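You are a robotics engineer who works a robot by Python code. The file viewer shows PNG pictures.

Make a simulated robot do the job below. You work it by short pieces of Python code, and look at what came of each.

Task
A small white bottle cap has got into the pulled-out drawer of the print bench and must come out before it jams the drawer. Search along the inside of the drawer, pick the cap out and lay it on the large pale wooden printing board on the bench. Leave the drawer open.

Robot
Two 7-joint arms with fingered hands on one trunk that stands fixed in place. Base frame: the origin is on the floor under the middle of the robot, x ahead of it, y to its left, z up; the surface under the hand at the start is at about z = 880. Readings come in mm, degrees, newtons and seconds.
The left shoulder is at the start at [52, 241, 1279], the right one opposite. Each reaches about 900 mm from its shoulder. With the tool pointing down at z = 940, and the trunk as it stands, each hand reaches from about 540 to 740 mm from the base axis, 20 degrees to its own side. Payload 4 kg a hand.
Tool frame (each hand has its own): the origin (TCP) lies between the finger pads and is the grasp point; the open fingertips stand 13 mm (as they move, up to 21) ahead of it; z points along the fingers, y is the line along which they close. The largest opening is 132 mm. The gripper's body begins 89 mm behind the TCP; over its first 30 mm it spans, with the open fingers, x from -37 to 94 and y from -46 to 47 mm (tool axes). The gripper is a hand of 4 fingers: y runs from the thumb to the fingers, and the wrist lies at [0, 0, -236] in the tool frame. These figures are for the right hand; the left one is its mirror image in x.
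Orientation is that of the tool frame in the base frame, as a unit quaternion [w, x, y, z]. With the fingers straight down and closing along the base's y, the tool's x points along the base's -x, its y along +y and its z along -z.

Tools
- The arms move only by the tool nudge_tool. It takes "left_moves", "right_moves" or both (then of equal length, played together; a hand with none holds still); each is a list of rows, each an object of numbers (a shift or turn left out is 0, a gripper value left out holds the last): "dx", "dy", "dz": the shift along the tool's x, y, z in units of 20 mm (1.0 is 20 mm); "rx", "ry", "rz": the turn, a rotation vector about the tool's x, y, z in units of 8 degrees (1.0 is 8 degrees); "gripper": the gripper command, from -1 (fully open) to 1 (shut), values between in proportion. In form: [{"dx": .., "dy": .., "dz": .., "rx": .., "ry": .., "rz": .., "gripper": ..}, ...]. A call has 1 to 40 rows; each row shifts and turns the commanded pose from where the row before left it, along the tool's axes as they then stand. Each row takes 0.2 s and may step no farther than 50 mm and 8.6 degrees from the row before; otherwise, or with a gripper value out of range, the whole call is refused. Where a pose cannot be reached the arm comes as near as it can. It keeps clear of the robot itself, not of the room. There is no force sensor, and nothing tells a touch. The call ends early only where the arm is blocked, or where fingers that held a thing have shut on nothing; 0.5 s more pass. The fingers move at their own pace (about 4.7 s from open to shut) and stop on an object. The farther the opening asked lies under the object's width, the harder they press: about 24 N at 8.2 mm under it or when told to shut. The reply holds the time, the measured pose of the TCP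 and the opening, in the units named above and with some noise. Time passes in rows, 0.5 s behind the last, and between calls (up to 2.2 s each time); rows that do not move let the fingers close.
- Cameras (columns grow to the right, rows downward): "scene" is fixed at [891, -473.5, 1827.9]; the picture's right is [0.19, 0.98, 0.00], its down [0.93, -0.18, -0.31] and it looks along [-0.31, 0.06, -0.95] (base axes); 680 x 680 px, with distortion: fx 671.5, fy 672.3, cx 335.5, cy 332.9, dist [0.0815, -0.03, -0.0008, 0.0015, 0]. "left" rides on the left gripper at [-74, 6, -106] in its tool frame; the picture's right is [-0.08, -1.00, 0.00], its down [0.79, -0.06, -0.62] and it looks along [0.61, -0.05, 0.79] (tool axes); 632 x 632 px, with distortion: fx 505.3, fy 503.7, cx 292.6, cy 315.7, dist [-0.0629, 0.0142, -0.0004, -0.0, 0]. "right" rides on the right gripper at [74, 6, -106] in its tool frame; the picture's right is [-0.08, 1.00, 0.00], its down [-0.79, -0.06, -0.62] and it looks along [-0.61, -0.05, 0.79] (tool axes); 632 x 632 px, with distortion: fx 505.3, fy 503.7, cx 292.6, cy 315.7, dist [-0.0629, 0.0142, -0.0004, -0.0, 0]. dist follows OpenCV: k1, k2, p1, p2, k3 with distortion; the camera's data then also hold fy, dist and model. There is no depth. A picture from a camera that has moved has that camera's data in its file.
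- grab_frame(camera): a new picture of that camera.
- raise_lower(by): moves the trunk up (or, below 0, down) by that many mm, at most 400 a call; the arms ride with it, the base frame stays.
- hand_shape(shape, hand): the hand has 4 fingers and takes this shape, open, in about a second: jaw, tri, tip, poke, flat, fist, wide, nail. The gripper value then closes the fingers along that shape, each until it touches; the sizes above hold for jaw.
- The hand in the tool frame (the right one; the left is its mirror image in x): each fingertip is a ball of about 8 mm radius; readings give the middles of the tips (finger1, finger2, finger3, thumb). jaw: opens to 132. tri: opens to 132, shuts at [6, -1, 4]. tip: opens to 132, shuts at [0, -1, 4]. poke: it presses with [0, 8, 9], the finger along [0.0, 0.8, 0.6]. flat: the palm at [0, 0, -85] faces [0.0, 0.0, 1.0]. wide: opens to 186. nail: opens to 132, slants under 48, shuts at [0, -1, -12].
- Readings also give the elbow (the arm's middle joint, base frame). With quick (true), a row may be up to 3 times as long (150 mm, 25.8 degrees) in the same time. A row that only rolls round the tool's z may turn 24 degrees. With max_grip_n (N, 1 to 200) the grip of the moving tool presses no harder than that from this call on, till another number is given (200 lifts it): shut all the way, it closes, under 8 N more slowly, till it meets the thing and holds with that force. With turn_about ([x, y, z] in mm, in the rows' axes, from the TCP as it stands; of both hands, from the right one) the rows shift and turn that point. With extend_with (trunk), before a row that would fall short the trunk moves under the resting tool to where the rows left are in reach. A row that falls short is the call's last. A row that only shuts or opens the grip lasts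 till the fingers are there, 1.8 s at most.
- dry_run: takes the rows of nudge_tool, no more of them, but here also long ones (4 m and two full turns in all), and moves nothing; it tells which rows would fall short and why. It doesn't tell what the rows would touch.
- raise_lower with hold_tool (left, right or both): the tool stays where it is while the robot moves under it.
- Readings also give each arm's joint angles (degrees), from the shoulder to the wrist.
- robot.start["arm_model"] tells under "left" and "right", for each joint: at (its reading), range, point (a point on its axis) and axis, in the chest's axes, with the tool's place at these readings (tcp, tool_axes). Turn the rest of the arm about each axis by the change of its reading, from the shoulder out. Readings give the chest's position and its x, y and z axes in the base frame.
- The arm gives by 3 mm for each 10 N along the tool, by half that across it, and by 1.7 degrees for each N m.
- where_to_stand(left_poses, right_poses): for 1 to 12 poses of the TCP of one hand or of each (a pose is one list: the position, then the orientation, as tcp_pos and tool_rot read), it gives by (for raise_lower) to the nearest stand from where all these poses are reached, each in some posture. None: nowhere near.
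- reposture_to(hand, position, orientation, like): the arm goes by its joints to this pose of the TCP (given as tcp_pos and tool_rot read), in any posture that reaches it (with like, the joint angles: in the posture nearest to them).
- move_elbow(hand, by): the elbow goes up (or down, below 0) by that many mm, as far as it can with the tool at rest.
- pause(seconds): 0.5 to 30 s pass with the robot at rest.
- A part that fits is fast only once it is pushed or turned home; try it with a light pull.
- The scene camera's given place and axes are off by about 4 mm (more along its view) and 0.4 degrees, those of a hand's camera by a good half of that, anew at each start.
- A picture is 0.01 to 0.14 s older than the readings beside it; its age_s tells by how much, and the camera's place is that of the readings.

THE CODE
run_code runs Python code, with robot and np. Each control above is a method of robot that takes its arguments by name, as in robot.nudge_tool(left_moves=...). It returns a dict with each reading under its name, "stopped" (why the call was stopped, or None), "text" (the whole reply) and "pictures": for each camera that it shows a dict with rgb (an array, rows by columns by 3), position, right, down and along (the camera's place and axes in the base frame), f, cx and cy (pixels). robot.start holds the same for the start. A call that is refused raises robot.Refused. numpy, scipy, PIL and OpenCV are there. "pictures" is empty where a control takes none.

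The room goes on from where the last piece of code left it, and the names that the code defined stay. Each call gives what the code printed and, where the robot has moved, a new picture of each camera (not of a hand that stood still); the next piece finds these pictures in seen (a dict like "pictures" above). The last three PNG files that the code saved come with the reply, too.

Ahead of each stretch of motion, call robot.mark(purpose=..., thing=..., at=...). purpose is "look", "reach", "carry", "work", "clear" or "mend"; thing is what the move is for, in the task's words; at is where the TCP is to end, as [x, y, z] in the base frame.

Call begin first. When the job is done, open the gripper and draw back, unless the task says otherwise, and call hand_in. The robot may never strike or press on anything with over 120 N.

Request:
begin()

```text
The code runs in /workdir/runs/start0.
t: 0.0
left_tcp_pos: [453.3, -83.3, 1172.7]
left_tool_rot: [0.001, -0.001, 1.0, 0.0]
left_grip_width: 131.6
left_shape: jaw
left_fingertips: [[-23.3, 73.2, 5.6], [0.1, 74.0, 5.1], [23.1, 74.3, 4.7], [0.0, -75.2, 3.8]]
left_joint angles: [123.2, -0.1, 71.6, 83.8, 125.4, 78.1, -15.4]
left_elbow: [344.7, 212.9, 1456.1]
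right_tcp_pos: [322.1, -421.6, 1100.4]
right_tool_rot: [0.0, -0.001, 1.0, 0.0]
right_grip_width: 131.8
right_shape: jaw
right_fingertips: [[22.8, 73.9, 5.5], [0.3, 73.3, 4.5], [-22.4, 74.4, 5.0], [-0.7, -75.0, 3.6]]
right_joint angles: [140.4, -16.4, -54.1, 130.9, -123.2, 50.7, 3.5]
right_elbow: [283.8, -167.9, 1524.2]
trunk travel left (down, up): [-290.0, 62.0]
chest position: [32.5, 0.9, 1279.8]
chest axes: [[1.0, -0.0002, -0.0067], [0.0002, 1.0, 0.0], [0.0067, 0.0, 1.0]]
at 0 s; pictures: scene, right, left
```

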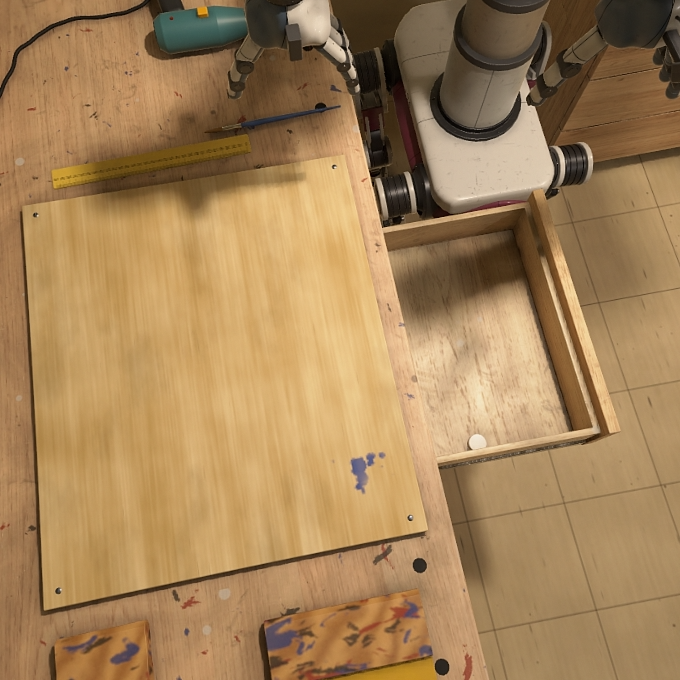

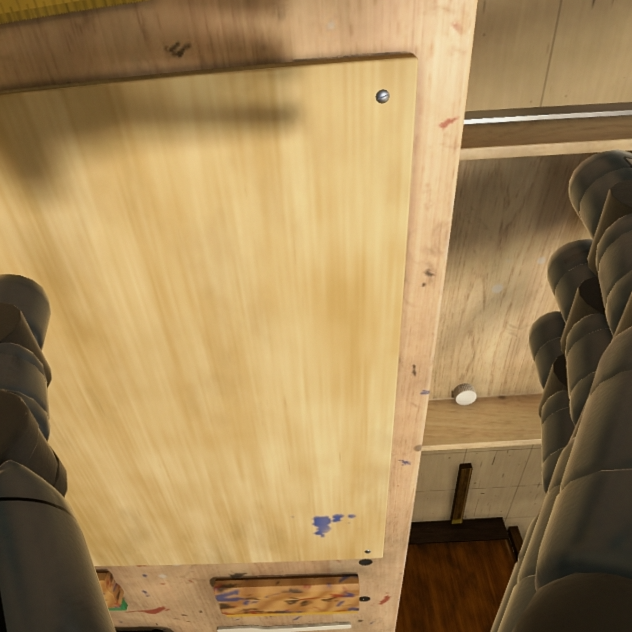

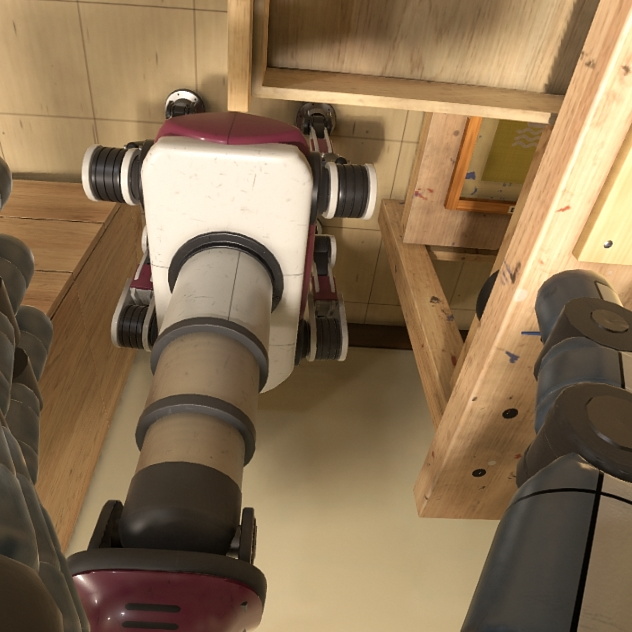

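```python
import cv2, json
from PIL import Image
S=robot.start
print(S.keys())
for k,p in S['pictures'].items():
    print(k,{a:b for a,b in p.items() if a!='rgb'})
print(S['arm_model'])
def crop(p,box,s,name):
    im=Image.fromarray(p['rgb']).crop(box); im=im.resize((im.width*s,im.height*s),Image.BICUBIC); im.save(name)
crop(S['pictures']['scene'],(420,380,640,490),5,'a.png')
crop(S['pictures']['right'],(400,340,560,470),6,'b.png')
crop(S['pictures']['scene'],(360,170,640,490),3,'c.png')
```

```text
dict_keys(['stopped', 'text', 't', 'left_tcp_pos', 'left_tool_rot', 'left_grip_width', 'left_shape', 'left_fingertips', 'left_joint angles', 'left_elbow', 'right_tcp_pos', 'right_tool_rot', 'right_grip_width', 'right_shape', 'right_fingertips', 'right_joint angles', 'right_elbow', 'trunk travel left (down, up)', 'chest position', 'chest axes', 'pictures', 'arm_model'])
scene {'position': array([ 891. , -473.5, 1827.9]), 'right': array([0.1868, 0.9824, 0.    ]), 'down': array([ 0.9338, -0.1775, -0.3107]), 'along': array([-0.3052,  0.058 , -0.9505]), 'f': 671.5, 'cx': 335.5, 'cy': 332.9, 'fy': 672.3, 'dist': array([ 0.0815, -0.03  , -0.0008,  0.0015,  0.    ]), 'model': 'radial', 'age_s': 0.094}
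right {'position': array([ 248. , -415.1, 1206.7]), 'right': array([7.790e-02, 9.969e-01, 4.000e-04]), 'down': array([ 0.7853, -0.0616,  0.616 ]), 'along': array([ 0.6142, -0.0477, -0.7877]), 'f': 505.3, 'cx': 292.6, 'cy': 315.7, 'fy': 503.7, 'dist': array([-0.0629,  0.0142, -0.0004, -0.    ,  0.    ]), 'model': 'radial', 'age_s': 0.015}
left {'position': array([ 526. ,  -79.2, 1278.3]), 'right': array([ 7.650e-02, -9.971e-01,  1.000e-04]), 'down': array([-0.785 , -0.0601,  0.6167]), 'along': array([-0.6149, -0.0473, -0.7872]), 'f': 505.3, 'cx': 292.6, 'cy': 315.7, 'fy': 503.7, 'dist': array([-0.0629,  0.0142, -0.0004, -0.    ,  0.    ]), 'model': 'radial', 'age_s': 0.041}
{'left': {'at': [123.19, -0.07, 71.64, 83.78, 125.42, 78.15, -15.38], 'range': [[-66.0, 170.0], [-23.0, 147.0], [-147.0, 147.0], [2.0, 144.0], [-164.0, 164.0], [-115.0, 115.0], [-172.0, 172.0]], 'point': [[20.0, 170.2, 0.0], [20.0, 241.2, 0.0], [106.2, 241.0, 56.4], [312.4, 211.9, 179.8], [363.6, 119.3, 176.6], [419.9, -84.0, 132.8], [420.3, -84.0, 77.8]], 'axis': [[0.0, -1.0, 0.0], [-0.5474, 0.0, 0.8369], [-0.8369, 0.0013, -0.5474], [0.5198, 0.315, -0.7941], [-0.261, 0.9436, 0.2035], [0.9641, 0.2653, 0.0065], [-0.0068, 0.0001, 1.0]], 'slides': [False, False, False, False, False, False, False], 'tcp': [421.5, -84.0, -103.6], 'tool_axes': [[-1.0, -0.0001, -0.0068], [-0.0001, 1.0, -0.0001], [0.0068, -0.0001, -1.0]]}, 'right': {'at': [140.35, -16.39, -54.09, 130.89, -123.17, 50.68, 3.52], 'range': [[-66.0, 170.0], [-23.0, 147.0], [-147.0, 147.0], [2.0, 144.0], [-164.0, 164.0], [-115.0, 115.0], [-172.0, 172.0]], 'point': [[20.0, -170.2, 0.0], [20.0, -241.2, 0.0], [83.0, -212.1, 76.0], [248.3, -168.0, 247.5], [279.4, -255.2, 196.3], [290.4, -421.6, 59.8], [290.8, -421.6, 4.9]], 'axis': [[0.0, -1.0, 0.0], [0.77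, 0.0, -0.6381], [0.6121, 0.2822, 0.7387], [0.518, 0.5627, -0.6442], [0.051, -0.7721, -0.6334], [0.9981, 0.0608, 0.0063], [0.0063, 0.0001, -1.0]], 'slides': [False, False, False, False, False, False, False], 'tcp': [291.9, -421.6, -176.5], 'tool_axes': [[-1.0, 0.0005, -0.0063], [0.0005, 1.0, 0.0001], [0.0063, 0.0001, -1.0]]}}
at 0 s; pictures: a.png, b.png, c.png
```

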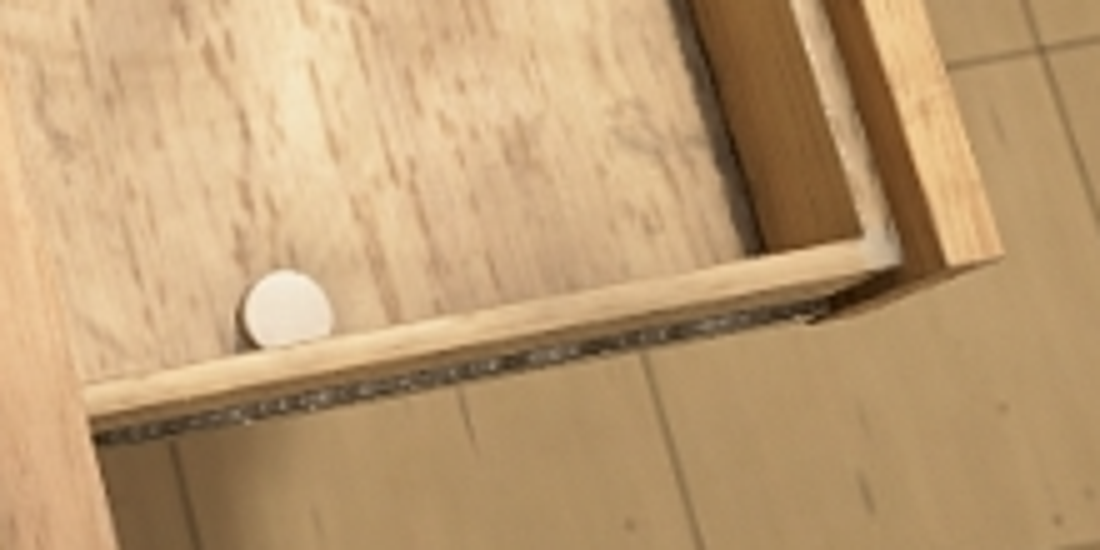

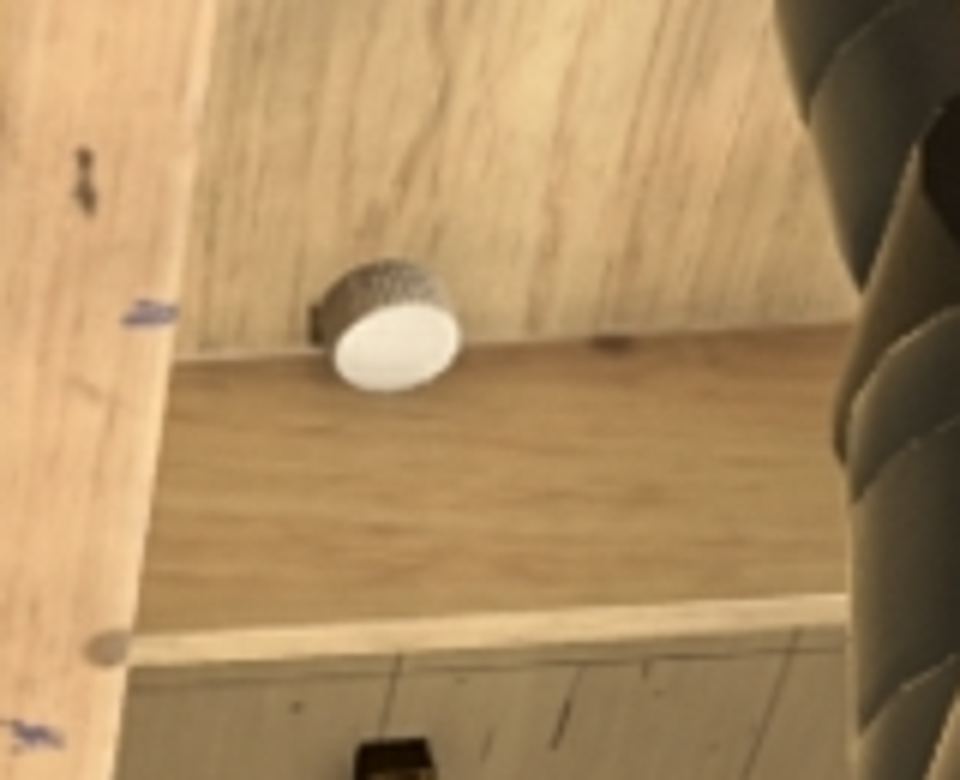

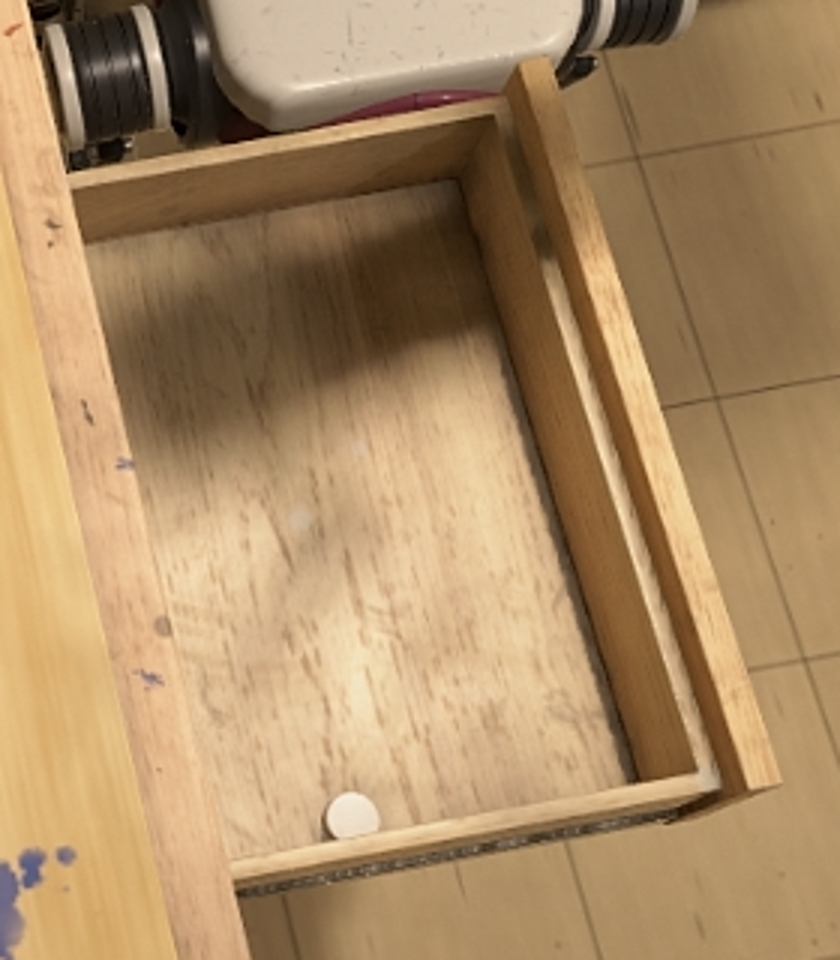

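```python
from scipy.spatial.transform import Rotation as Rot
np.set_printoptions(precision=1,suppress=True)
def K(p): return np.array([[p['f'],0,p['cx']],[0,p['fy'],p['cy']],[0,0,1.]])
def ray(p,uv):
    n=cv2.undistortPoints(np.array([[uv]],float),K(p),np.array(p['dist'],float))[0,0]
    d=n[0]*np.array(p['right'])+n[1]*np.array(p['down'])+np.array(p['along'])
    return np.array(p['position'],float),d/np.linalg.norm(d)
def onz(p,uv,z):
    o,d=ray(p,uv); return o+d*(z-o[2])/d[2]
def onax(p,uv,ax,v):
    o,d=ray(p,uv); return o+d*(v-o[ax])/d[ax]
def proj(p,X):
    X=np.atleast_2d(np.array(X,float))-p['position']
    c=X@np.array([p['right'],p['down'],p['along']]).T
    return cv2.projectPoints(c,np.zeros(3),np.zeros(3),K(p),np.array(p['dist'],float))[0][:,0]
def tri(*obs):
    A=np.zeros((3,3));b=np.zeros(3);rs=[]
    for p,uv in obs:
        o,d=ray(p,uv);M=np.eye(3)-np.outer(d,d);A+=M;b+=M@o;rs.append((o,M))
    X=np.linalg.solve(A,b);return X,[round(float(np.linalg.norm(M@(X-o))),1) for o,M in rs]
sc,rc,lc=[S['pictures'][k] for k in('scene','right','left')]
def cc(box,s,u,v): return (box[0]+(u+.5)/s-.5,box[1]+(v+.5)/s-.5)
A=lambda u,v:cc((420,380),5,u,v);B=lambda u,v:cc((400,340),6,u,v);C=lambda u,v:cc((360,170),3,u,v)
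print('cap',tri((sc,A(288,311)),(rc,B(397,346))))
print('screw',tri((sc,(334,167)),(rc,(382.5,96)),(lc,(608,244))))
print('screw2',tri((sc,(410,518)),(rc,(367,552))))
print('grey spot',tri((sc,C(163,626)),(rc,B(106,648))))
print('blue spot',tri((sc,C(124,464)),(rc,B(148,313))))
print('board corner',tri((sc,(344,155)),(rc,(417,58)),(lc,(579,260))))
print('board corner2',tri((sc,(427,531)),(rc,(383,558))))
print('drawer inner corner top',tri((sc,C(495,113)),(lc,(266,85))))
crop(lc,(200,0,632,140),3,'a.png')
crop(rc,(400,80,632,200),5,'b.png')
```

```text
cap (array([ 766.1, -220.3,  744.4]), [1.6, 1.6])
screw (array([ 329.1, -369.2,  903.5]), [3.1, 0.7, 3.5])
screw2 (array([ 864.9, -369.5,  902. ]), [1.2, 1.2])
grey spot (array([ 677.8, -319.5,  887.5]), [1.5, 1.5])
blue spot (array([ 594.4, -320. ,  887.9]), [1.3, 1.3])
board corner (array([ 310.4, -350.3,  902.7]), [3.2, 1.0, 3.7])
board corner2 (array([ 884.8, -350. ,  900.9]), [0.0, 0.0])
drawer inner corner top (array([418.4, -66.2, 832.8]), [2.0, 2.0])
at 0 s; pictures: a.png, b.png
```

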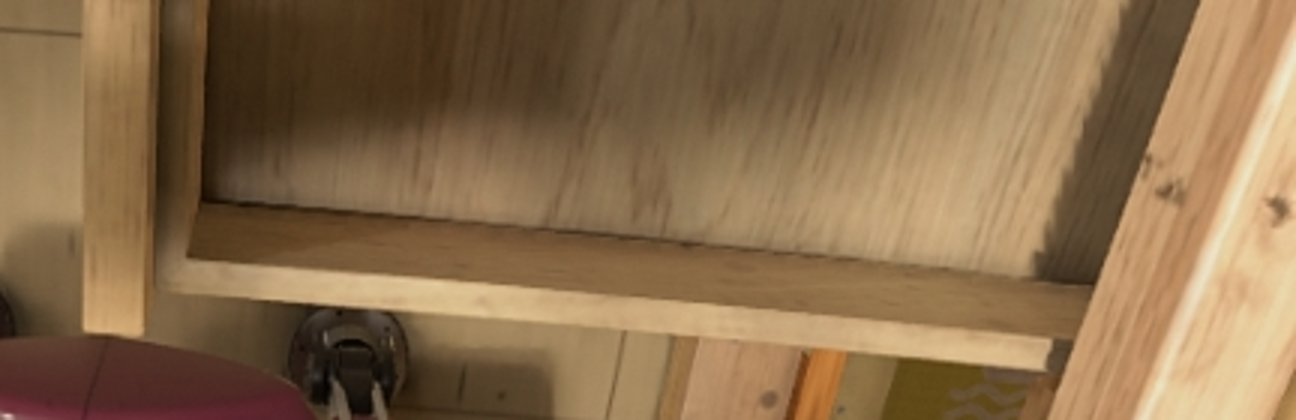

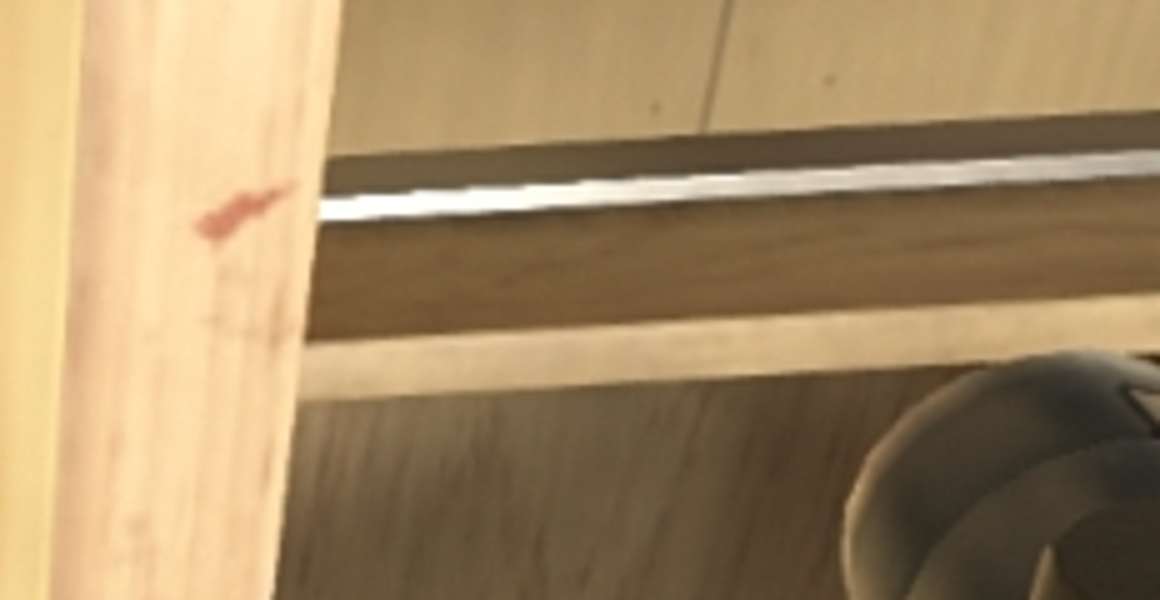

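```python
L=lambda u,v:cc((200,0),3,u,v)
print('inner corner top',tri((sc,C(495,113)),(lc,L(188,257))))
print('inner corner bottom',tri((sc,C(459,179)),(lc,L(203,203))))
print('front corner top',tri((sc,C(548,57)),(lc,L(85,332))),tri((sc,C(519,61)),(lc,L(143,335))))
# lines along y: intersect in xz
def xz(*obs):
    Am=[];b=[]
    for p,uv in obs:
        o,d=ray(p,uv);n=np.array([d[2],-d[0]]);n/=np.linalg.norm(n);Am.append(n);b.append(n@o[[0,2]])
    return np.linalg.lstsq(np.array(Am),np.array(b),rcond=None)[0]
print('far wall top inner',xz((sc,A(400,325)),(rc,B(450,619))),'outer',xz((sc,A(400,355)),(rc,B(450,648))))
R2=lambda u,v:cc((400,80),5,u,v)
print('near wall top inner',xz((sc,C(200,166)),(rc,R2(600,384)),(lc,L(800,317))))
for z in(725,730,735):
    print(z,'wall foot',onz(rc,B(250,357),z),onz(rc,B(800,323),z),'cap foot',onz(rc,B(385,259),z))
for uv in [A(244,312),A(332,312),A(285,269)]: print(onz(sc,uv,744))
for uv in [B(334,355),B(461,336),B(400,303),B(392,390)]: print(onz(rc,uv,744))
print('bench edge',[onz(sc,uv,887) for uv in [C(70,180),C(235,880)]],[onz(rc,uv,887) for uv in [B(215,0),B(125,700)]])
print('front',onz(sc,C(780,783),870),onz(sc,C(748,789),870))
```

```text
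inner corner top (array([415.9, -63.3, 826.3]), [2.6, 2.6])
inner corner bottom (array([415.4, -63.9, 748.4]), [1.5, 1.5])
front corner top (array([400.2, -36.7, 850.6]), [2.4, 2.4]) (array([400.4, -52.8, 851.5]), [2.8, 2.8])
far wall top inner [783.1 806.7] outer [791.9 807.7]
near wall top inner [408.8 809.8]
725 wall foot [ 788.4 -248.1  725. ] [ 788.3 -119.4  725. ] cap foot [ 758.  -220.7  725. ]
730 wall foot [ 782.8 -249.8  730. ] [ 782.7 -122.4  730. ] cap foot [ 752.7 -222.7  730. ]
735 wall foot [ 777.2 -251.6  735. ] [ 777.1 -125.5  735. ] cap foot [ 747.4 -224.7  735. ]
[ 763.5 -232.4  744. ]
[ 768.6 -204.8  744. ]
[ 752.5 -216.   744. ]
[ 768.1 -235.7  744. ]
[ 764.3 -207.8  744. ]
[ 752.3 -223.1  744. ]
[ 781.1 -220.9  744. ]
bench edge [array([ 437.7, -312.6,  887. ]), array([ 800.7, -312.4,  887. ])] [array([ 532.1, -317. ,  887. ]), array([ 693.2, -316.5,  887. ])]
front [800.9 -48.4 870. ] [801.  -63.8 870. ]
at 0 s; pictures: none, as the robot has not moved
```

```python
R0=np.diag([-1.,1,-1])
def ori(tilt,yaw): return (Rot.from_euler('z',yaw,degrees=True)*Rot.from_euler('y',-tilt,degrees=True)).as_matrix()@R0
def q(R): x=Rot.from_matrix(R).as_quat(); return [float(x[3]),*map(float,x[:3])]
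def Rq(qq): return Rot.from_quat([*qq[1:],qq[0]]).as_matrix()
def pose(r,h='right'): return np.array(r[h+'_tcp_pos'],float),Rq(r[h+'_tool_rot'])
def rows_from(p0,Ra,poses,grips=None):
    out=[]
    for i,(p,R) in enumerate(poses):
        d=Ra.T@(p-p0)/20; w=Rot.from_matrix(Ra.T@R).as_rotvec(degrees=True)/8
        row=dict(zip(['dx','dy','dz','rx','ry','rz'],map(float,[*d,*w])))
        if grips is not None and grips[i] is not None: row['gripper']=float(grips[i])
        out.append(row);p0,Ra=p,R
    return out
def line(p0,Ra,p1,Rb,n,ease=True):
    w=Rot.from_matrix(Ra.T@Rb).as_rotvec();o=[]
    for i in range(1,n+1):
        t=i/n
        if ease: t=0.5*t+0.5*(3*t*t-2*t**3)
        o.append((p0+(np.array(p1)-p0)*t,Ra@Rot.from_rotvec(w*t).as_matrix()))
    return o
Rg=ori(28,10)
ps=[[762,-222,748,*q(Rg)],[715,-225,850,*q(Rg)],[700,-225,980,*q(Rg)],[620,-520,920,*q(Rg)]]
print(robot.where_to_stand(right_poses=ps)['text'])
p0,Ra=pose(S)
print(robot.dry_run(right_moves=rows_from(p0,Ra,[(np.array([600,-280,1020.]),Rg),(np.array([715,-225,850.]),Rg),(np.array([762,-222,748.]),Rg)]))['text'])
```

```text
by: -200.0
right hand would fall short: row 3 (row 3: the arm is stretched; short by 23.0 mm and 0.0 degrees; the last pose is in reach with the trunk moved by -100.0 mm; with extend_with the robot looks for a place from which the rows are in reach)
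right fingertips at the last pose, as now bent (base frame): [[732.0, -153.0, 732.0], [752.0, -150.0, 743.0], [772.0, -146.0, 754.0], [777.0, -297.0, 744.0]]
at 0 s; pictures: scene
```

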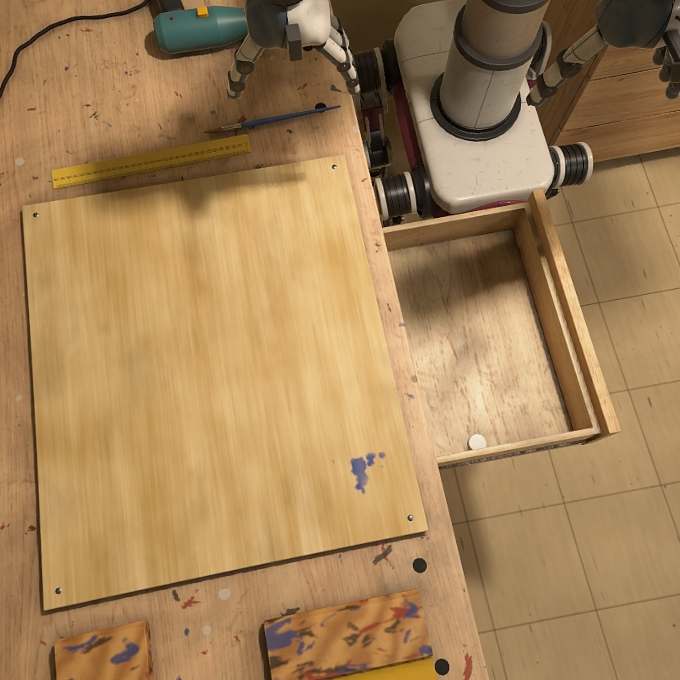

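```python
robot.mark(purpose='reach',thing='small white bottle cap',at=[762,-222,748])
r=robot.hand_shape(shape='tip',hand='right');print(r['text'])
r=robot.raise_lower(by=-130);print(r['text'])
```

```text
t: 0.9
left_tcp_pos: [453.3, -83.2, 1172.7]
left_tool_rot: [0.001, -0.001, 1.0, 0.0]
left_grip_width: 131.6
left_shape: jaw
left_fingertips: [[-23.3, 73.2, 5.6], [0.1, 74.0, 5.1], [23.1, 74.3, 4.7], [0.0, -75.2, 3.8]]
left_joint angles: [123.2, -0.1, 71.6, 83.8, 125.4, 78.2, -15.4]
left_elbow: [344.7, 212.9, 1456.1]
right_tcp_pos: [322.1, -421.5, 1100.3]
right_tool_rot: [0.0, -0.001, 1.0, 0.0]
right_grip_width: 131.9
right_shape: tip
right_fingertips: [[23.0, 100.0, -9.9], [0.3, 73.3, 4.5], [-22.8, 100.1, -10.4], [0.1, -76.2, 3.4]]
right_joint angles: [140.4, -16.4, -54.1, 130.9, -123.2, 50.7, 3.5]
right_elbow: [282.4, -168.8, 1526.2]
trunk travel left (down, up): [-290.0, 62.0]
chest position: [32.5, 0.9, 1279.8]
chest axes: [[1.0, 0.0, -0.0067], [0.0, 1.0, 0.0], [0.0067, 0.0, 1.0]]
t: 3.1
left_tcp_pos: [450.8, -83.6, 1045.0]
left_tool_rot: [0.001, -0.001, 1.0, -0.001]
left_grip_width: 131.6
left_shape: jaw
left_fingertips: [[-23.3, 73.2, 5.6], [0.1, 74.0, 5.1], [23.1, 74.3, 4.7], [0.0, -75.2, 3.8]]
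left_joint angles: [129.7, 3.0, 80.7, 92.7, 119.2, 81.9, -4.8]
left_elbow: [399.9, 228.9, 1309.0]
right_tcp_pos: [322.2, -420.6, 970.6]
right_tool_rot: [0.003, 0.0, 1.0, 0.001]
right_grip_width: 131.8
right_shape: tip
right_fingertips: [[23.3, 101.2, -11.8], [0.3, 73.3, 4.5], [-22.9, 101.5, -12.3], [0.1, -76.2, 3.4]]
right_joint angles: [155.0, -14.9, -56.4, 138.0, -124.6, 47.0, -2.6]
right_elbow: [307.5, -177.4, 1414.7]
trunk travel left (down, up): [-160.0, 192.0]
chest position: [76.1, -0.8, 1149.4]
chest axes: [[0.9836, 0.0, -0.1806], [0.0, 1.0, 0.0001], [0.1806, -0.0001, 0.9836]]
at 3 s; pictures: scene, right, left
```

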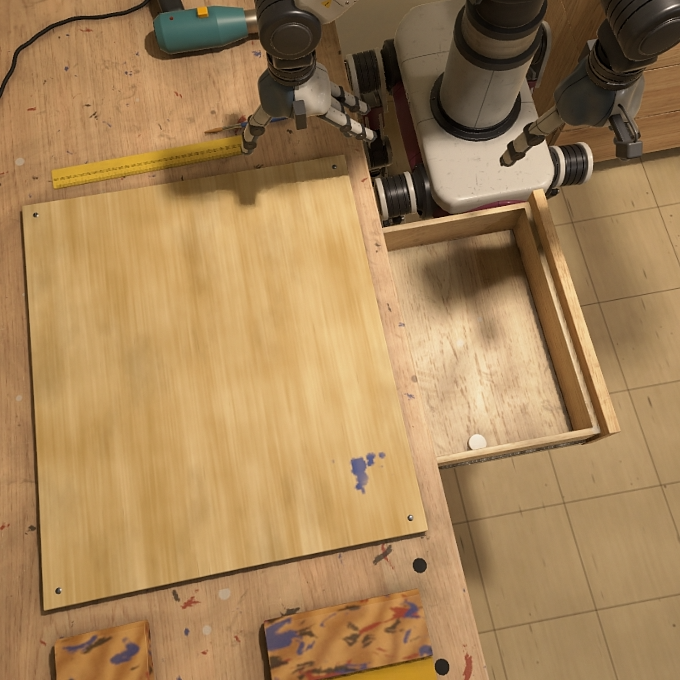

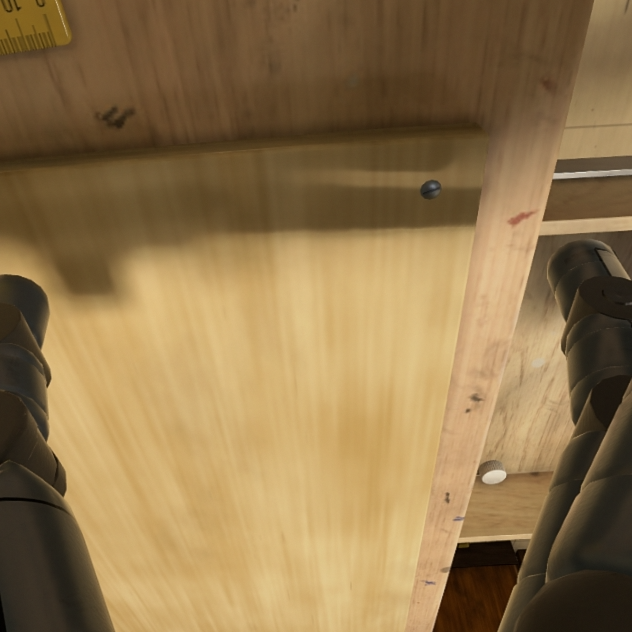

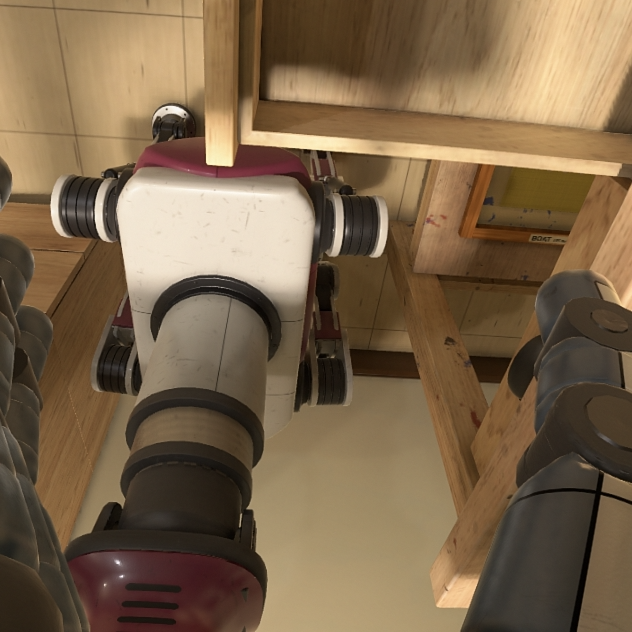

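```python
from scipy.interpolate import CubicSpline
cur=r; rc1=seen['right']
def fk(h,qd,rr):
    m=S['arm_model'][h];T=np.eye(4);pts=[];axs=[]
    for i in range(7):
        a=np.array(m['axis'][i]);a=a/np.linalg.norm(a);p=np.array(m['point'][i])
        pts.append(T[:3,:3]@p+T[:3,3]);axs.append(T[:3,:3]@a)
        Rr=Rot.from_rotvec(a*np.radians(qd[i]-m['at'][i])).as_matrix();Ti=np.eye(4);Ti[:3,:3]=Rr;Ti[:3,3]=p-Rr@p;T=T@Ti
    Cx=np.array(rr['chest axes']).T;c=np.array(rr['chest position'])
    return Cx@(T[:3,:3]@m['tcp']+T[:3,3])+c,Cx@T[:3,:3]@np.array(m['tool_axes']).T,np.array(pts)@Cx.T+c,np.array(axs)@Cx.T
def ik(h,qd,rr,p,R):
    qd=np.array(qd,float)
    for _ in range(30):
        t,Rt,pts,axs=fk(h,qd,rr)
        e=np.r_[(p-t)/300,Rot.from_matrix(R@Rt.T).as_rotvec()]
        J=np.array([np.r_[np.cross(a,t-pp)/300,a] for a,pp in zip(axs,pts)]).T
        qd+=np.degrees(0.5*J.T@np.linalg.solve(J@J.T+1e-4*np.eye(6),e))
    return qd
def spline(p0,Ra,way,Rb,n,rend=1.0):
    P=np.array([p0,*way],float);s=np.r_[0,np.cumsum(np.linalg.norm(np.diff(P,axis=0),axis=1))]
    cs=CubicSpline(s/s[-1],P,bc_type='natural');w=Rot.from_matrix(Ra.T@Rb).as_rotvec();o=[]
    for i in range(1,n+1):
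        t=i/n;t=0.3*t+0.7*(3*t*t-2*t**3)
        o.append((cs(t),Ra@Rot.from_rotvec(w*min(1,t/rend)).as_matrix()))
    return o
p0,Ra=pose(cur)
print(fk('right',cur['right_joint angles'],cur)[0])
Rg=ori(25,10)
path=spline(p0,Ra,[[500,-395,972],[640,-300,955],[692,-236,890],[712,-229,830]],Rg,22,0.8)
qd=cur['right_joint angles']
for p,R in path+line(*path[-1],[762,-222,748],Rg,4):
    qd=ik('right',qd,cur,p,R);pts=fk('right',qd,cur)[2];print(p,qd,pts[3],pts[5])
print(robot.dry_run(right_moves=rows_from(p0,Ra,path+line(*path[-1],[762,-222,748],Rg,4)))['text'])
```

```text
[ 321.1 -422.1  971.6]
[ 331.6 -420.2  970.6] [ 154.7  -15.1  -55.3  137.  -123.7   47.2   -2. ] [ 306.9 -176.8 1410.2] [ 327.9 -420.8 1206.9]
[ 345.  -419.5  970.6] [ 154.4  -15.2  -54.3  135.5 -122.9   47.6   -1. ] [ 308.9 -175.9 1408.4] [ 338.1 -420.5 1206.8]
[ 362.2 -418.6  970.6] [ 153.8  -15.3  -53.1  133.6 -121.9   48.1    0.1] [ 311.5 -175.  1406. ] [ 351.1 -420.  1206.6]
[ 382.6 -417.2  970.6] [ 153.2  -15.4  -51.7  131.2 -120.8   48.6    1.4] [ 314.8 -174.2 1403. ] [ 366.6 -419.1 1206.4]
[ 405.8 -415.1  970.7] [ 152.4  -15.4  -50.3  128.4 -119.6   49.1    2.9] [ 318.7 -173.5 1399.5] [ 384.1 -417.6 1206. ]
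[ 431.2 -411.8  970.9] [ 151.5  -15.5  -48.8  125.3 -118.3   49.6    4.6] [ 323.  -172.6 1395.4] [ 403.3 -415.1 1205.5]
[ 458.3 -406.8  971.2] [ 150.5  -15.6  -47.3  122.  -117.    49.9    6.3] [ 327.5 -171.2 1390.8] [ 423.8 -411.  1204.9]
[ 486.6 -399.4  971.7] [ 149.5  -15.9  -45.7  118.7 -115.6   50.1    8.2] [ 332.  -168.8 1385.7] [ 445.1 -404.7 1204.3]
[ 515.5 -389.   972.4] [ 148.4  -16.5  -44.1  115.2 -114.1   50.2   10.3] [ 336.3 -165.  1380.2] [ 466.7 -395.5 1203.5]
[ 544.2 -375.4  972.9] [ 147.3  -17.3  -42.5  111.9 -112.5   50.    12.5] [ 340.3 -159.6 1374.2] [ 488.  -383.1 1202.3]
[ 571.9 -358.9  972.2] [ 146.1  -18.3  -40.7  108.7 -110.8   49.5   14.5] [ 344.1 -153.2 1367.6] [ 508.3 -368.  1199.7]
[ 597.9 -340.   969.4] [ 144.9  -19.4  -38.9  105.8 -108.9   48.6   16.3] [ 347.9 -146.2 1360.2] [ 527.  -350.7 1194.6]
[ 621.4 -319.4  963.5] [ 143.5  -20.5  -37.   103.2 -106.6   47.1   17.5] [ 351.9 -138.9 1352. ] [ 543.4 -331.6 1186.2]
[ 641.9 -297.8  953.8] [ 141.9  -21.6  -35.   101.  -104.    45.    18.1] [ 356.  -131.7 1342.8] [ 557.1 -311.6 1174. ]
[ 659.1 -276.4  940.4] [ 140.2  -22.6  -32.8   99.1 -101.    42.4   17.9] [ 360.6 -125.3 1332.8] [ 567.8 -291.9 1157.8]
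[ 673.2 -257.7  924. ] [138.2 -23.2 -30.7  97.5 -97.6  39.5  16.6] [ 366.  -121.2 1322.2] [ 575.9 -274.8 1138.7]
[ 684.5 -243.6  905.8] [135.5 -23.7 -29.7  94.9 -96.4  37.7  17.6] [ 373.1 -117.8 1308.2] [ 586.1 -260.9 1119.9]
[ 693.3 -234.9  886.8] [132.6 -23.8 -29.2  92.4 -95.6  36.1  18.4] [ 380.8 -117.4 1294. ] [ 595.  -252.2 1100.9]
[ 700.1 -231.   868.4] [129.9 -23.3 -28.9  90.  -94.8  34.7  18.5] [ 388.3 -119.7 1280.7] [ 601.8 -248.3 1082.6]
[ 705.4 -229.5  852.2] [127.5 -22.7 -28.7  88.  -94.1  33.6  18.3] [ 394.9 -123.1 1268.9] [ 607.  -246.9 1066.4]
[ 709.3 -229.1  839.1] [125.6 -22.1 -28.6  86.3 -93.7  32.7  18.1] [ 399.9 -126.3 1259.1] [ 611.  -246.5 1053.3]
[ 712. -229.  830.] [124.2 -21.7 -28.5  85.1 -93.4  32.1  18. ] [ 403.3 -128.7 1252.1] [ 613.6 -246.3 1044.2]
[ 722.2 -227.6  813.3] [121.  -21.  -29.1  81.2 -94.2  31.5  19.8] [ 410.2 -132.9 1235.2] [ 623.8 -244.9 1027.5]
[ 737.  -225.5  789. ] [116.  -19.9 -30.4  74.9 -95.9  30.9  23.3] [ 418.7 -139.4 1208.7] [ 638.6 -242.8 1003.2]
[ 751.8 -223.4  764.7] [110.7 -18.9 -32.3  67.8 -98.2  30.8  27.9] [ 425.1 -146.4 1179.5] [ 653.5 -240.8  978.8]
[ 762. -222.  748.] [ 106.8  -18.   -34.    62.2 -100.1   31.    31.8] [ 428.2 -152.  1157.8] [ 663.6 -239.3  962.2]
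every row is in reach
right fingertips at the last pose, as now bent (base frame): [[718.0, -128.0, 745.0], [750.0, -150.0, 740.0], [760.0, -121.0, 764.0], [776.0, -298.0, 741.0]]
at 3 s; pictures: scene
```

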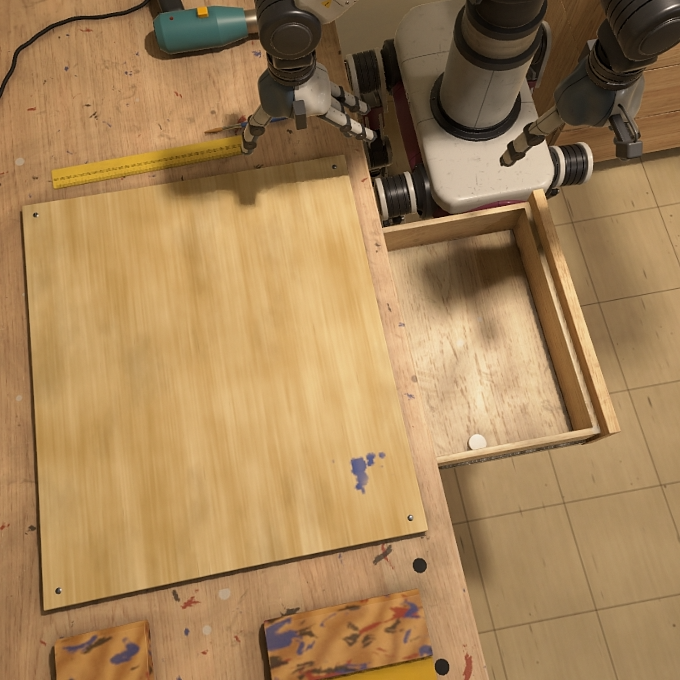

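```python
Rg=ori(25,6)
path=spline(p0,Ra,[[490,-372,972],[630,-285,955],[695,-236,890],[722,-226,828]],Rg,22,0.8)
g=1-2*46/132
rr=rows_from(p0,Ra,path,[g]*22)
pl,Rl=pose(cur,'left')
lr=rows_from(pl,Rl,line(pl,Rl,pl+[0,150,0],Rl,11))+[{'dx':0.0}]*11
d=robot.dry_run(right_moves=rr,left_moves=lr);print(d['text'])
if 'every row is in reach' in d['text'] and 'short' not in d['text']:
    robot.mark(purpose='reach',thing='small white bottle cap',at=[722,-226,828])
    cur=robot.nudge_tool(right_moves=rr,left_moves=lr);print(cur['stopped'],cur['text'])
```

```text
every row is in reach
left fingertips at the last pose, as now bent (base frame): [[475.0, 140.0, 1037.0], [452.0, 140.0, 1037.0], [429.0, 140.0, 1037.0], [453.0, -10.0, 1038.0]]
right fingertips at the last pose, as now bent (base frame): [[685.0, -130.0, 825.0], [716.0, -154.0, 820.0], [727.0, -125.0, 844.0], [731.0, -303.0, 821.0]]
None t: 8.0
left_tcp_pos: [453.2, 67.3, 1042.7]
left_tool_rot: [0.002, -0.001, 1.0, -0.001]
left_grip_width: 131.6
left_shape: jaw
left_fingertips: [[-23.3, 73.2, 5.6], [0.1, 74.0, 5.1], [23.1, 74.3, 4.7], [0.0, -75.2, 3.8]]
left_joint angles: [131.6, 27.6, 77.9, 112.5, 116.6, 82.7, -9.8]
left_elbow: [369.9, 370.0, 1302.3]
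right_tcp_pos: [721.7, -228.7, 826.7]
right_tool_rot: [0.215, -0.049, 0.975, 0.009]
right_grip_width: 45.9
right_shape: tip
right_fingertips: [[23.3, 99.5, -9.9], [-0.1, 30.7, 5.3], [-23.4, 99.5, -9.9], [-0.1, -32.2, 3.6]]
right_joint angles: [126.2, -14.2, -17.4, 82.4, -111.5, 21.4, 31.7]
right_elbow: [411.9, -167.0, 1264.9]
left joints allow a turn about the tool's z of: [170.0, -220.0]
right joints allow a turn about the tool's z of: [20.0, -240.0]
trunk travel left (down, up): [-160.0, 192.0]
chest position: [76.2, -0.1, 1149.1]
chest axes: [[0.9836, 0.0, -0.1802], [0.0, 1.0, -0.0001], [0.1802, 0.0001, 0.9836]]
at 8 s; pictures: scene, right, left
```

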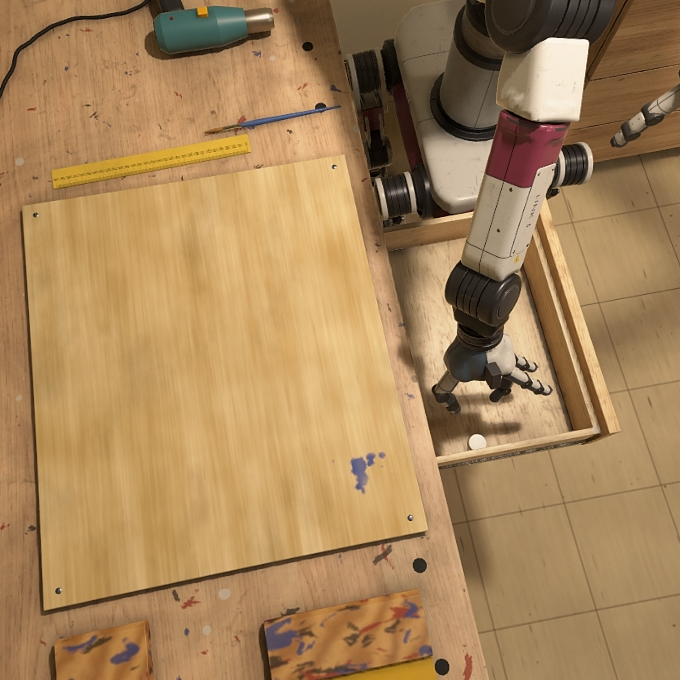

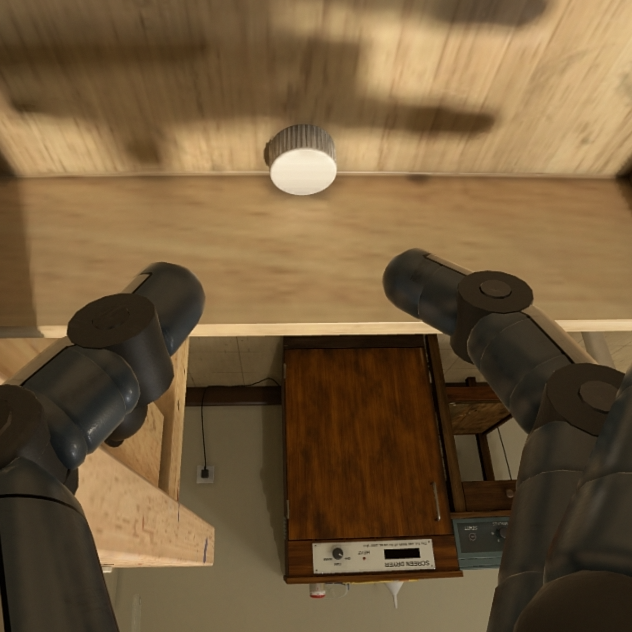

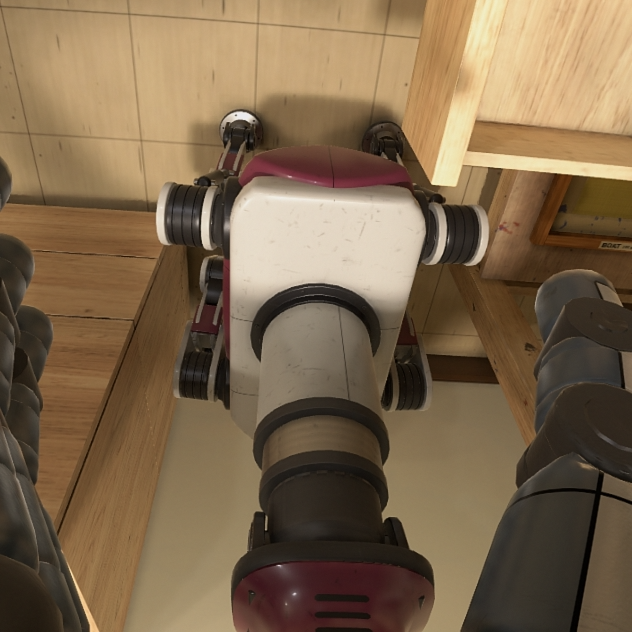

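```python
rc2=seen['right'];sc2=seen['scene']
print({a:b for a,b in rc2.items() if a!='rgb'})
crop(rc2,(240,105,370,215),8,'a.png');crop(sc2,(410,320,580,470),6,'b.png')
def top(p,box,th=175):
    im=p['rgb'][box[1]:box[3],box[0]:box[2]];s=4
    im=cv2.resize(im,None,fx=s,fy=s,interpolation=cv2.INTER_CUBIC)
    m=(im[...,2]>th).astype(np.uint8);m=cv2.morphologyEx(m,cv2.MORPH_OPEN,np.ones((7,7),np.uint8))
    c=max(cv2.findContours(m,cv2.RETR_EXTERNAL,cv2.CHAIN_APPROX_NONE)[0],key=cv2.contourArea)[:,0]
    c=(c+.5)/s-.5+box[:2];e=cv2.fitEllipse(c.astype(np.float32));return c,e
c2,e2=top(rc2,(260,135,345,205),160);c0,e0=top(rc,(450,385,482,410),160);c1,e1=top(rc1,(478,465,512,490),160)
print(e0,e1,e2)
print(tri((rc2,e2[0]),(sc,A(288,311))),tri((rc2,e2[0]),(rc,e0[0]),(rc1,e1[0])))
for z in(738,741,744,747,750):
    P=np.array([onz(rc2,u,z) for u in c2[::4]]);print(z,cv2.fitEllipse(P[:,:2].astype(np.float32)))
print('wall top',xz((sc,A(400,325)),(rc2,(300,322.5))),xz((rc,B(450,619)),(rc2,(300,322.5))))
for x in(780,783,786):print('foot',onax(rc2,(360,174),0,x))
pt,Rt=pose(cur)
tips=np.array(cur['right_fingertips'])@Rt.T+pt
print(tips,proj(rc2,tips[[1,3]]),(proj(sc2,tips)-[410,320]+.5)*6)
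```

```text
{'position': array([ 609.5, -235. ,  891.8]), 'right': array([-0.,  1.,  0.]), 'down': array([ 0.5, -0. ,  0.9]), 'along': array([ 0.9,  0. , -0.5]), 'f': 505.3, 'cx': 292.6, 'cy': 315.7, 'fy': 503.7, 'dist': array([-0.1,  0. , -0. , -0. ,  0. ]), 'model': 'radial', 'age_s': 0.042}
((465.9708557128906, 397.0811462402344), (12.790514945983887, 20.56468963623047), 74.68241119384766) ((494.69244384765625, 475.4912414550781), (10.89426326751709, 23.142126083374023), 81.49822235107422) ((303.3357238769531, 171.15670776367188), (45.3275032043457, 65.74818420410156), 85.24325561523438)
(array([ 765.8, -220.2,  745.2]), [1.4, 1.4]) (array([ 769.8, -220.2,  740. ]), [1.1, 0.5, 1.3])
738 ((773.678466796875, -220.81297302246094), (27.74131202697754, 28.34189224243164), 27.37809181213379)
741 ((770.4760131835938, -221.08969116210938), (27.2001953125, 27.789060592651367), 27.377716064453125)
744 ((767.2735595703125, -221.36642456054688), (26.659074783325195, 27.23623275756836), 27.378202438354492)
747 ((764.0711059570312, -221.64315795898438), (26.11795997619629, 26.683399200439453), 27.37877655029297)
750 ((760.86865234375, -221.91989135742188), (25.57684326171875, 26.130563735961914), 27.378047943115234)
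wall top [783.  805.7] [787.3 803.6]
foot [ 780.  -194.8  732.9]
foot [ 783.  -194.1  730.1]
foot [ 786.  -193.4  727.3]
[[ 686.6 -132.2  825.5]
 [ 721.  -197.9  821.8]
 [ 728.8 -127.9  845.2]
 [ 726.5 -260.6  823.6]] [[412.3 271.3]
 [175.4 289.7]] [[721.9 315.8]
 [501.8 495.7]
 [808.8 455.2]
 [265.8 560.6]]
at 8 s; pictures: a.png, b.png
```

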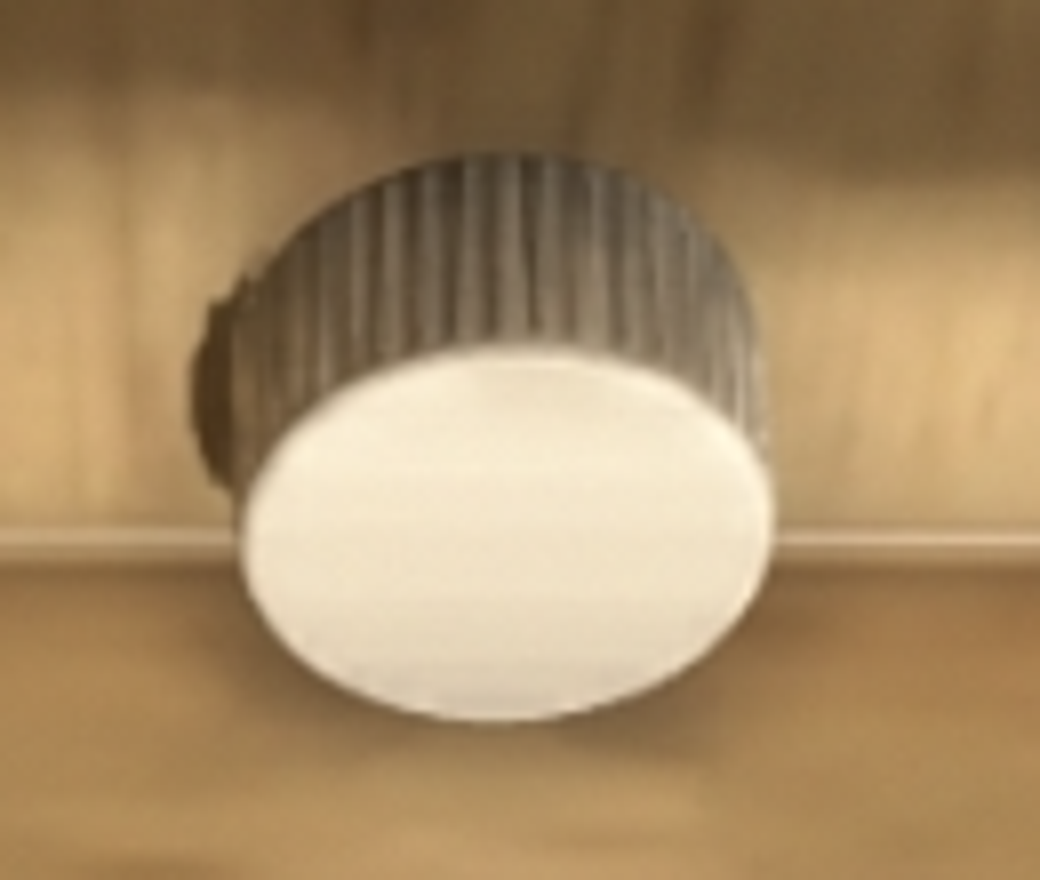

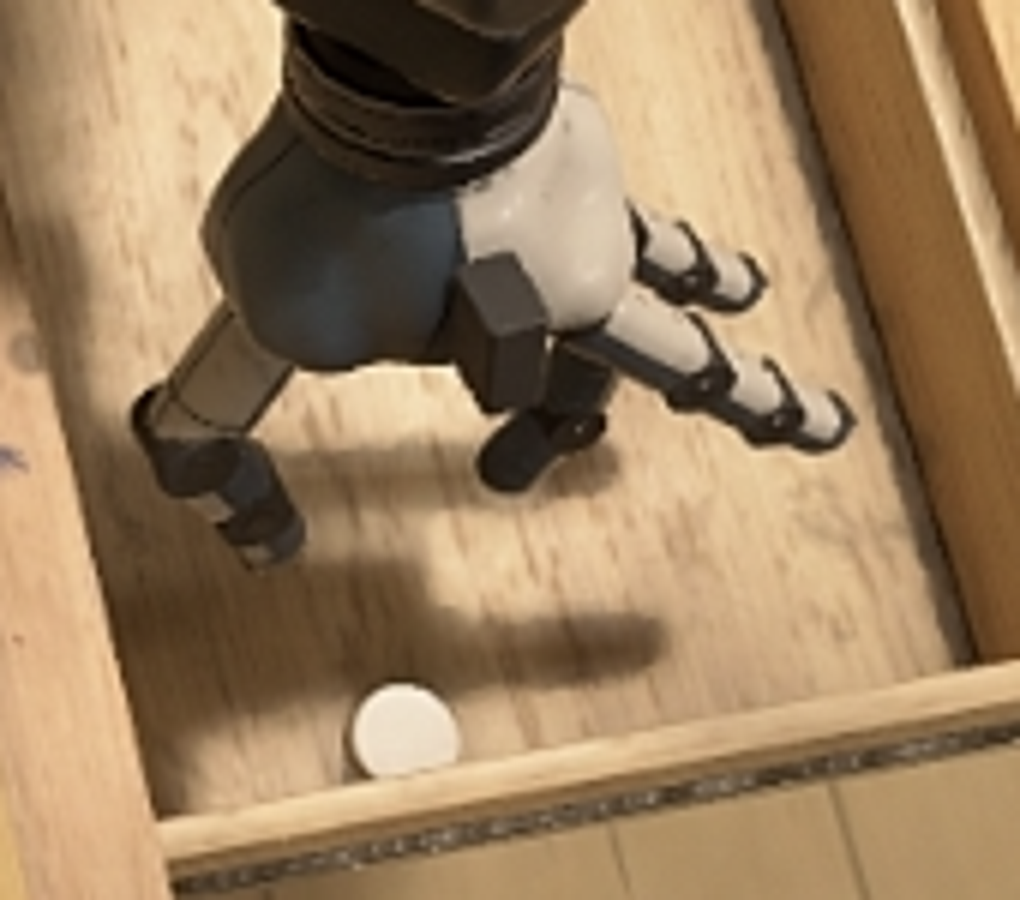

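```python
from PIL import ImageDraw
def sheet(items,name,h=20,s=8):
    W=2*h*s;im=Image.new('RGB',(W*4,W*((len(items)+3)//4)))
    for i,(p,uv) in enumerate(items):
        M=np.array([[s,0,W/2-uv[0]*s],[0,s,W/2-uv[1]*s]],float)
        t=Image.fromarray(cv2.warpAffine(p['rgb'],M,(W,W),flags=cv2.INTER_CUBIC));d=ImageDraw.Draw(t)
        d.line([W/2-6,W/2,W/2+6,W/2],fill='lime');d.line([W/2,W/2-6,W/2,W/2+6],fill='lime');im.paste(t,(W*(i%4),W*(i//4)))
    im.save(name)
items=[(sc,(334,167)),(rc,(382.5,96)),(rc1,(430.5,189)),(sc,(410,518)),(rc,(367,552)),(sc,C(163,626)),(rc,B(106,648)),(rc1,(445,570)),(sc,C(124,464)),(rc,B(148,313)),(rc1,(458,519)),(rc,B(608,343)),(rc2,(419,179)),(rc,e0[0]),(rc1,(494.3,477)),(sc,A(288,311))]
sheet(items,'a.png')
im=Image.fromarray(rc2['rgb']).crop((120,220,480,360)).resize((1440,560),Image.BICUBIC);d=ImageDraw.Draw(im)
for t,rad in zip(tips[[1,3]],(8,9)):
    v=t-rc2['position'];v/=np.linalg.norm(v);a=np.cross(v,[0,0,1]);a/=np.linalg.norm(a);b=np.cross(v,a)
    c=proj(rc2,[t+rad*(np.cos(k)*a+np.sin(k)*b) for k in np.linspace(0,2*np.pi,50)])
    d.line([tuple((x-[120,220]+.5)*4) for x in c],fill='lime')
im.save('b.png')
```

```text
at 8 s; pictures: a.png, b.png
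```

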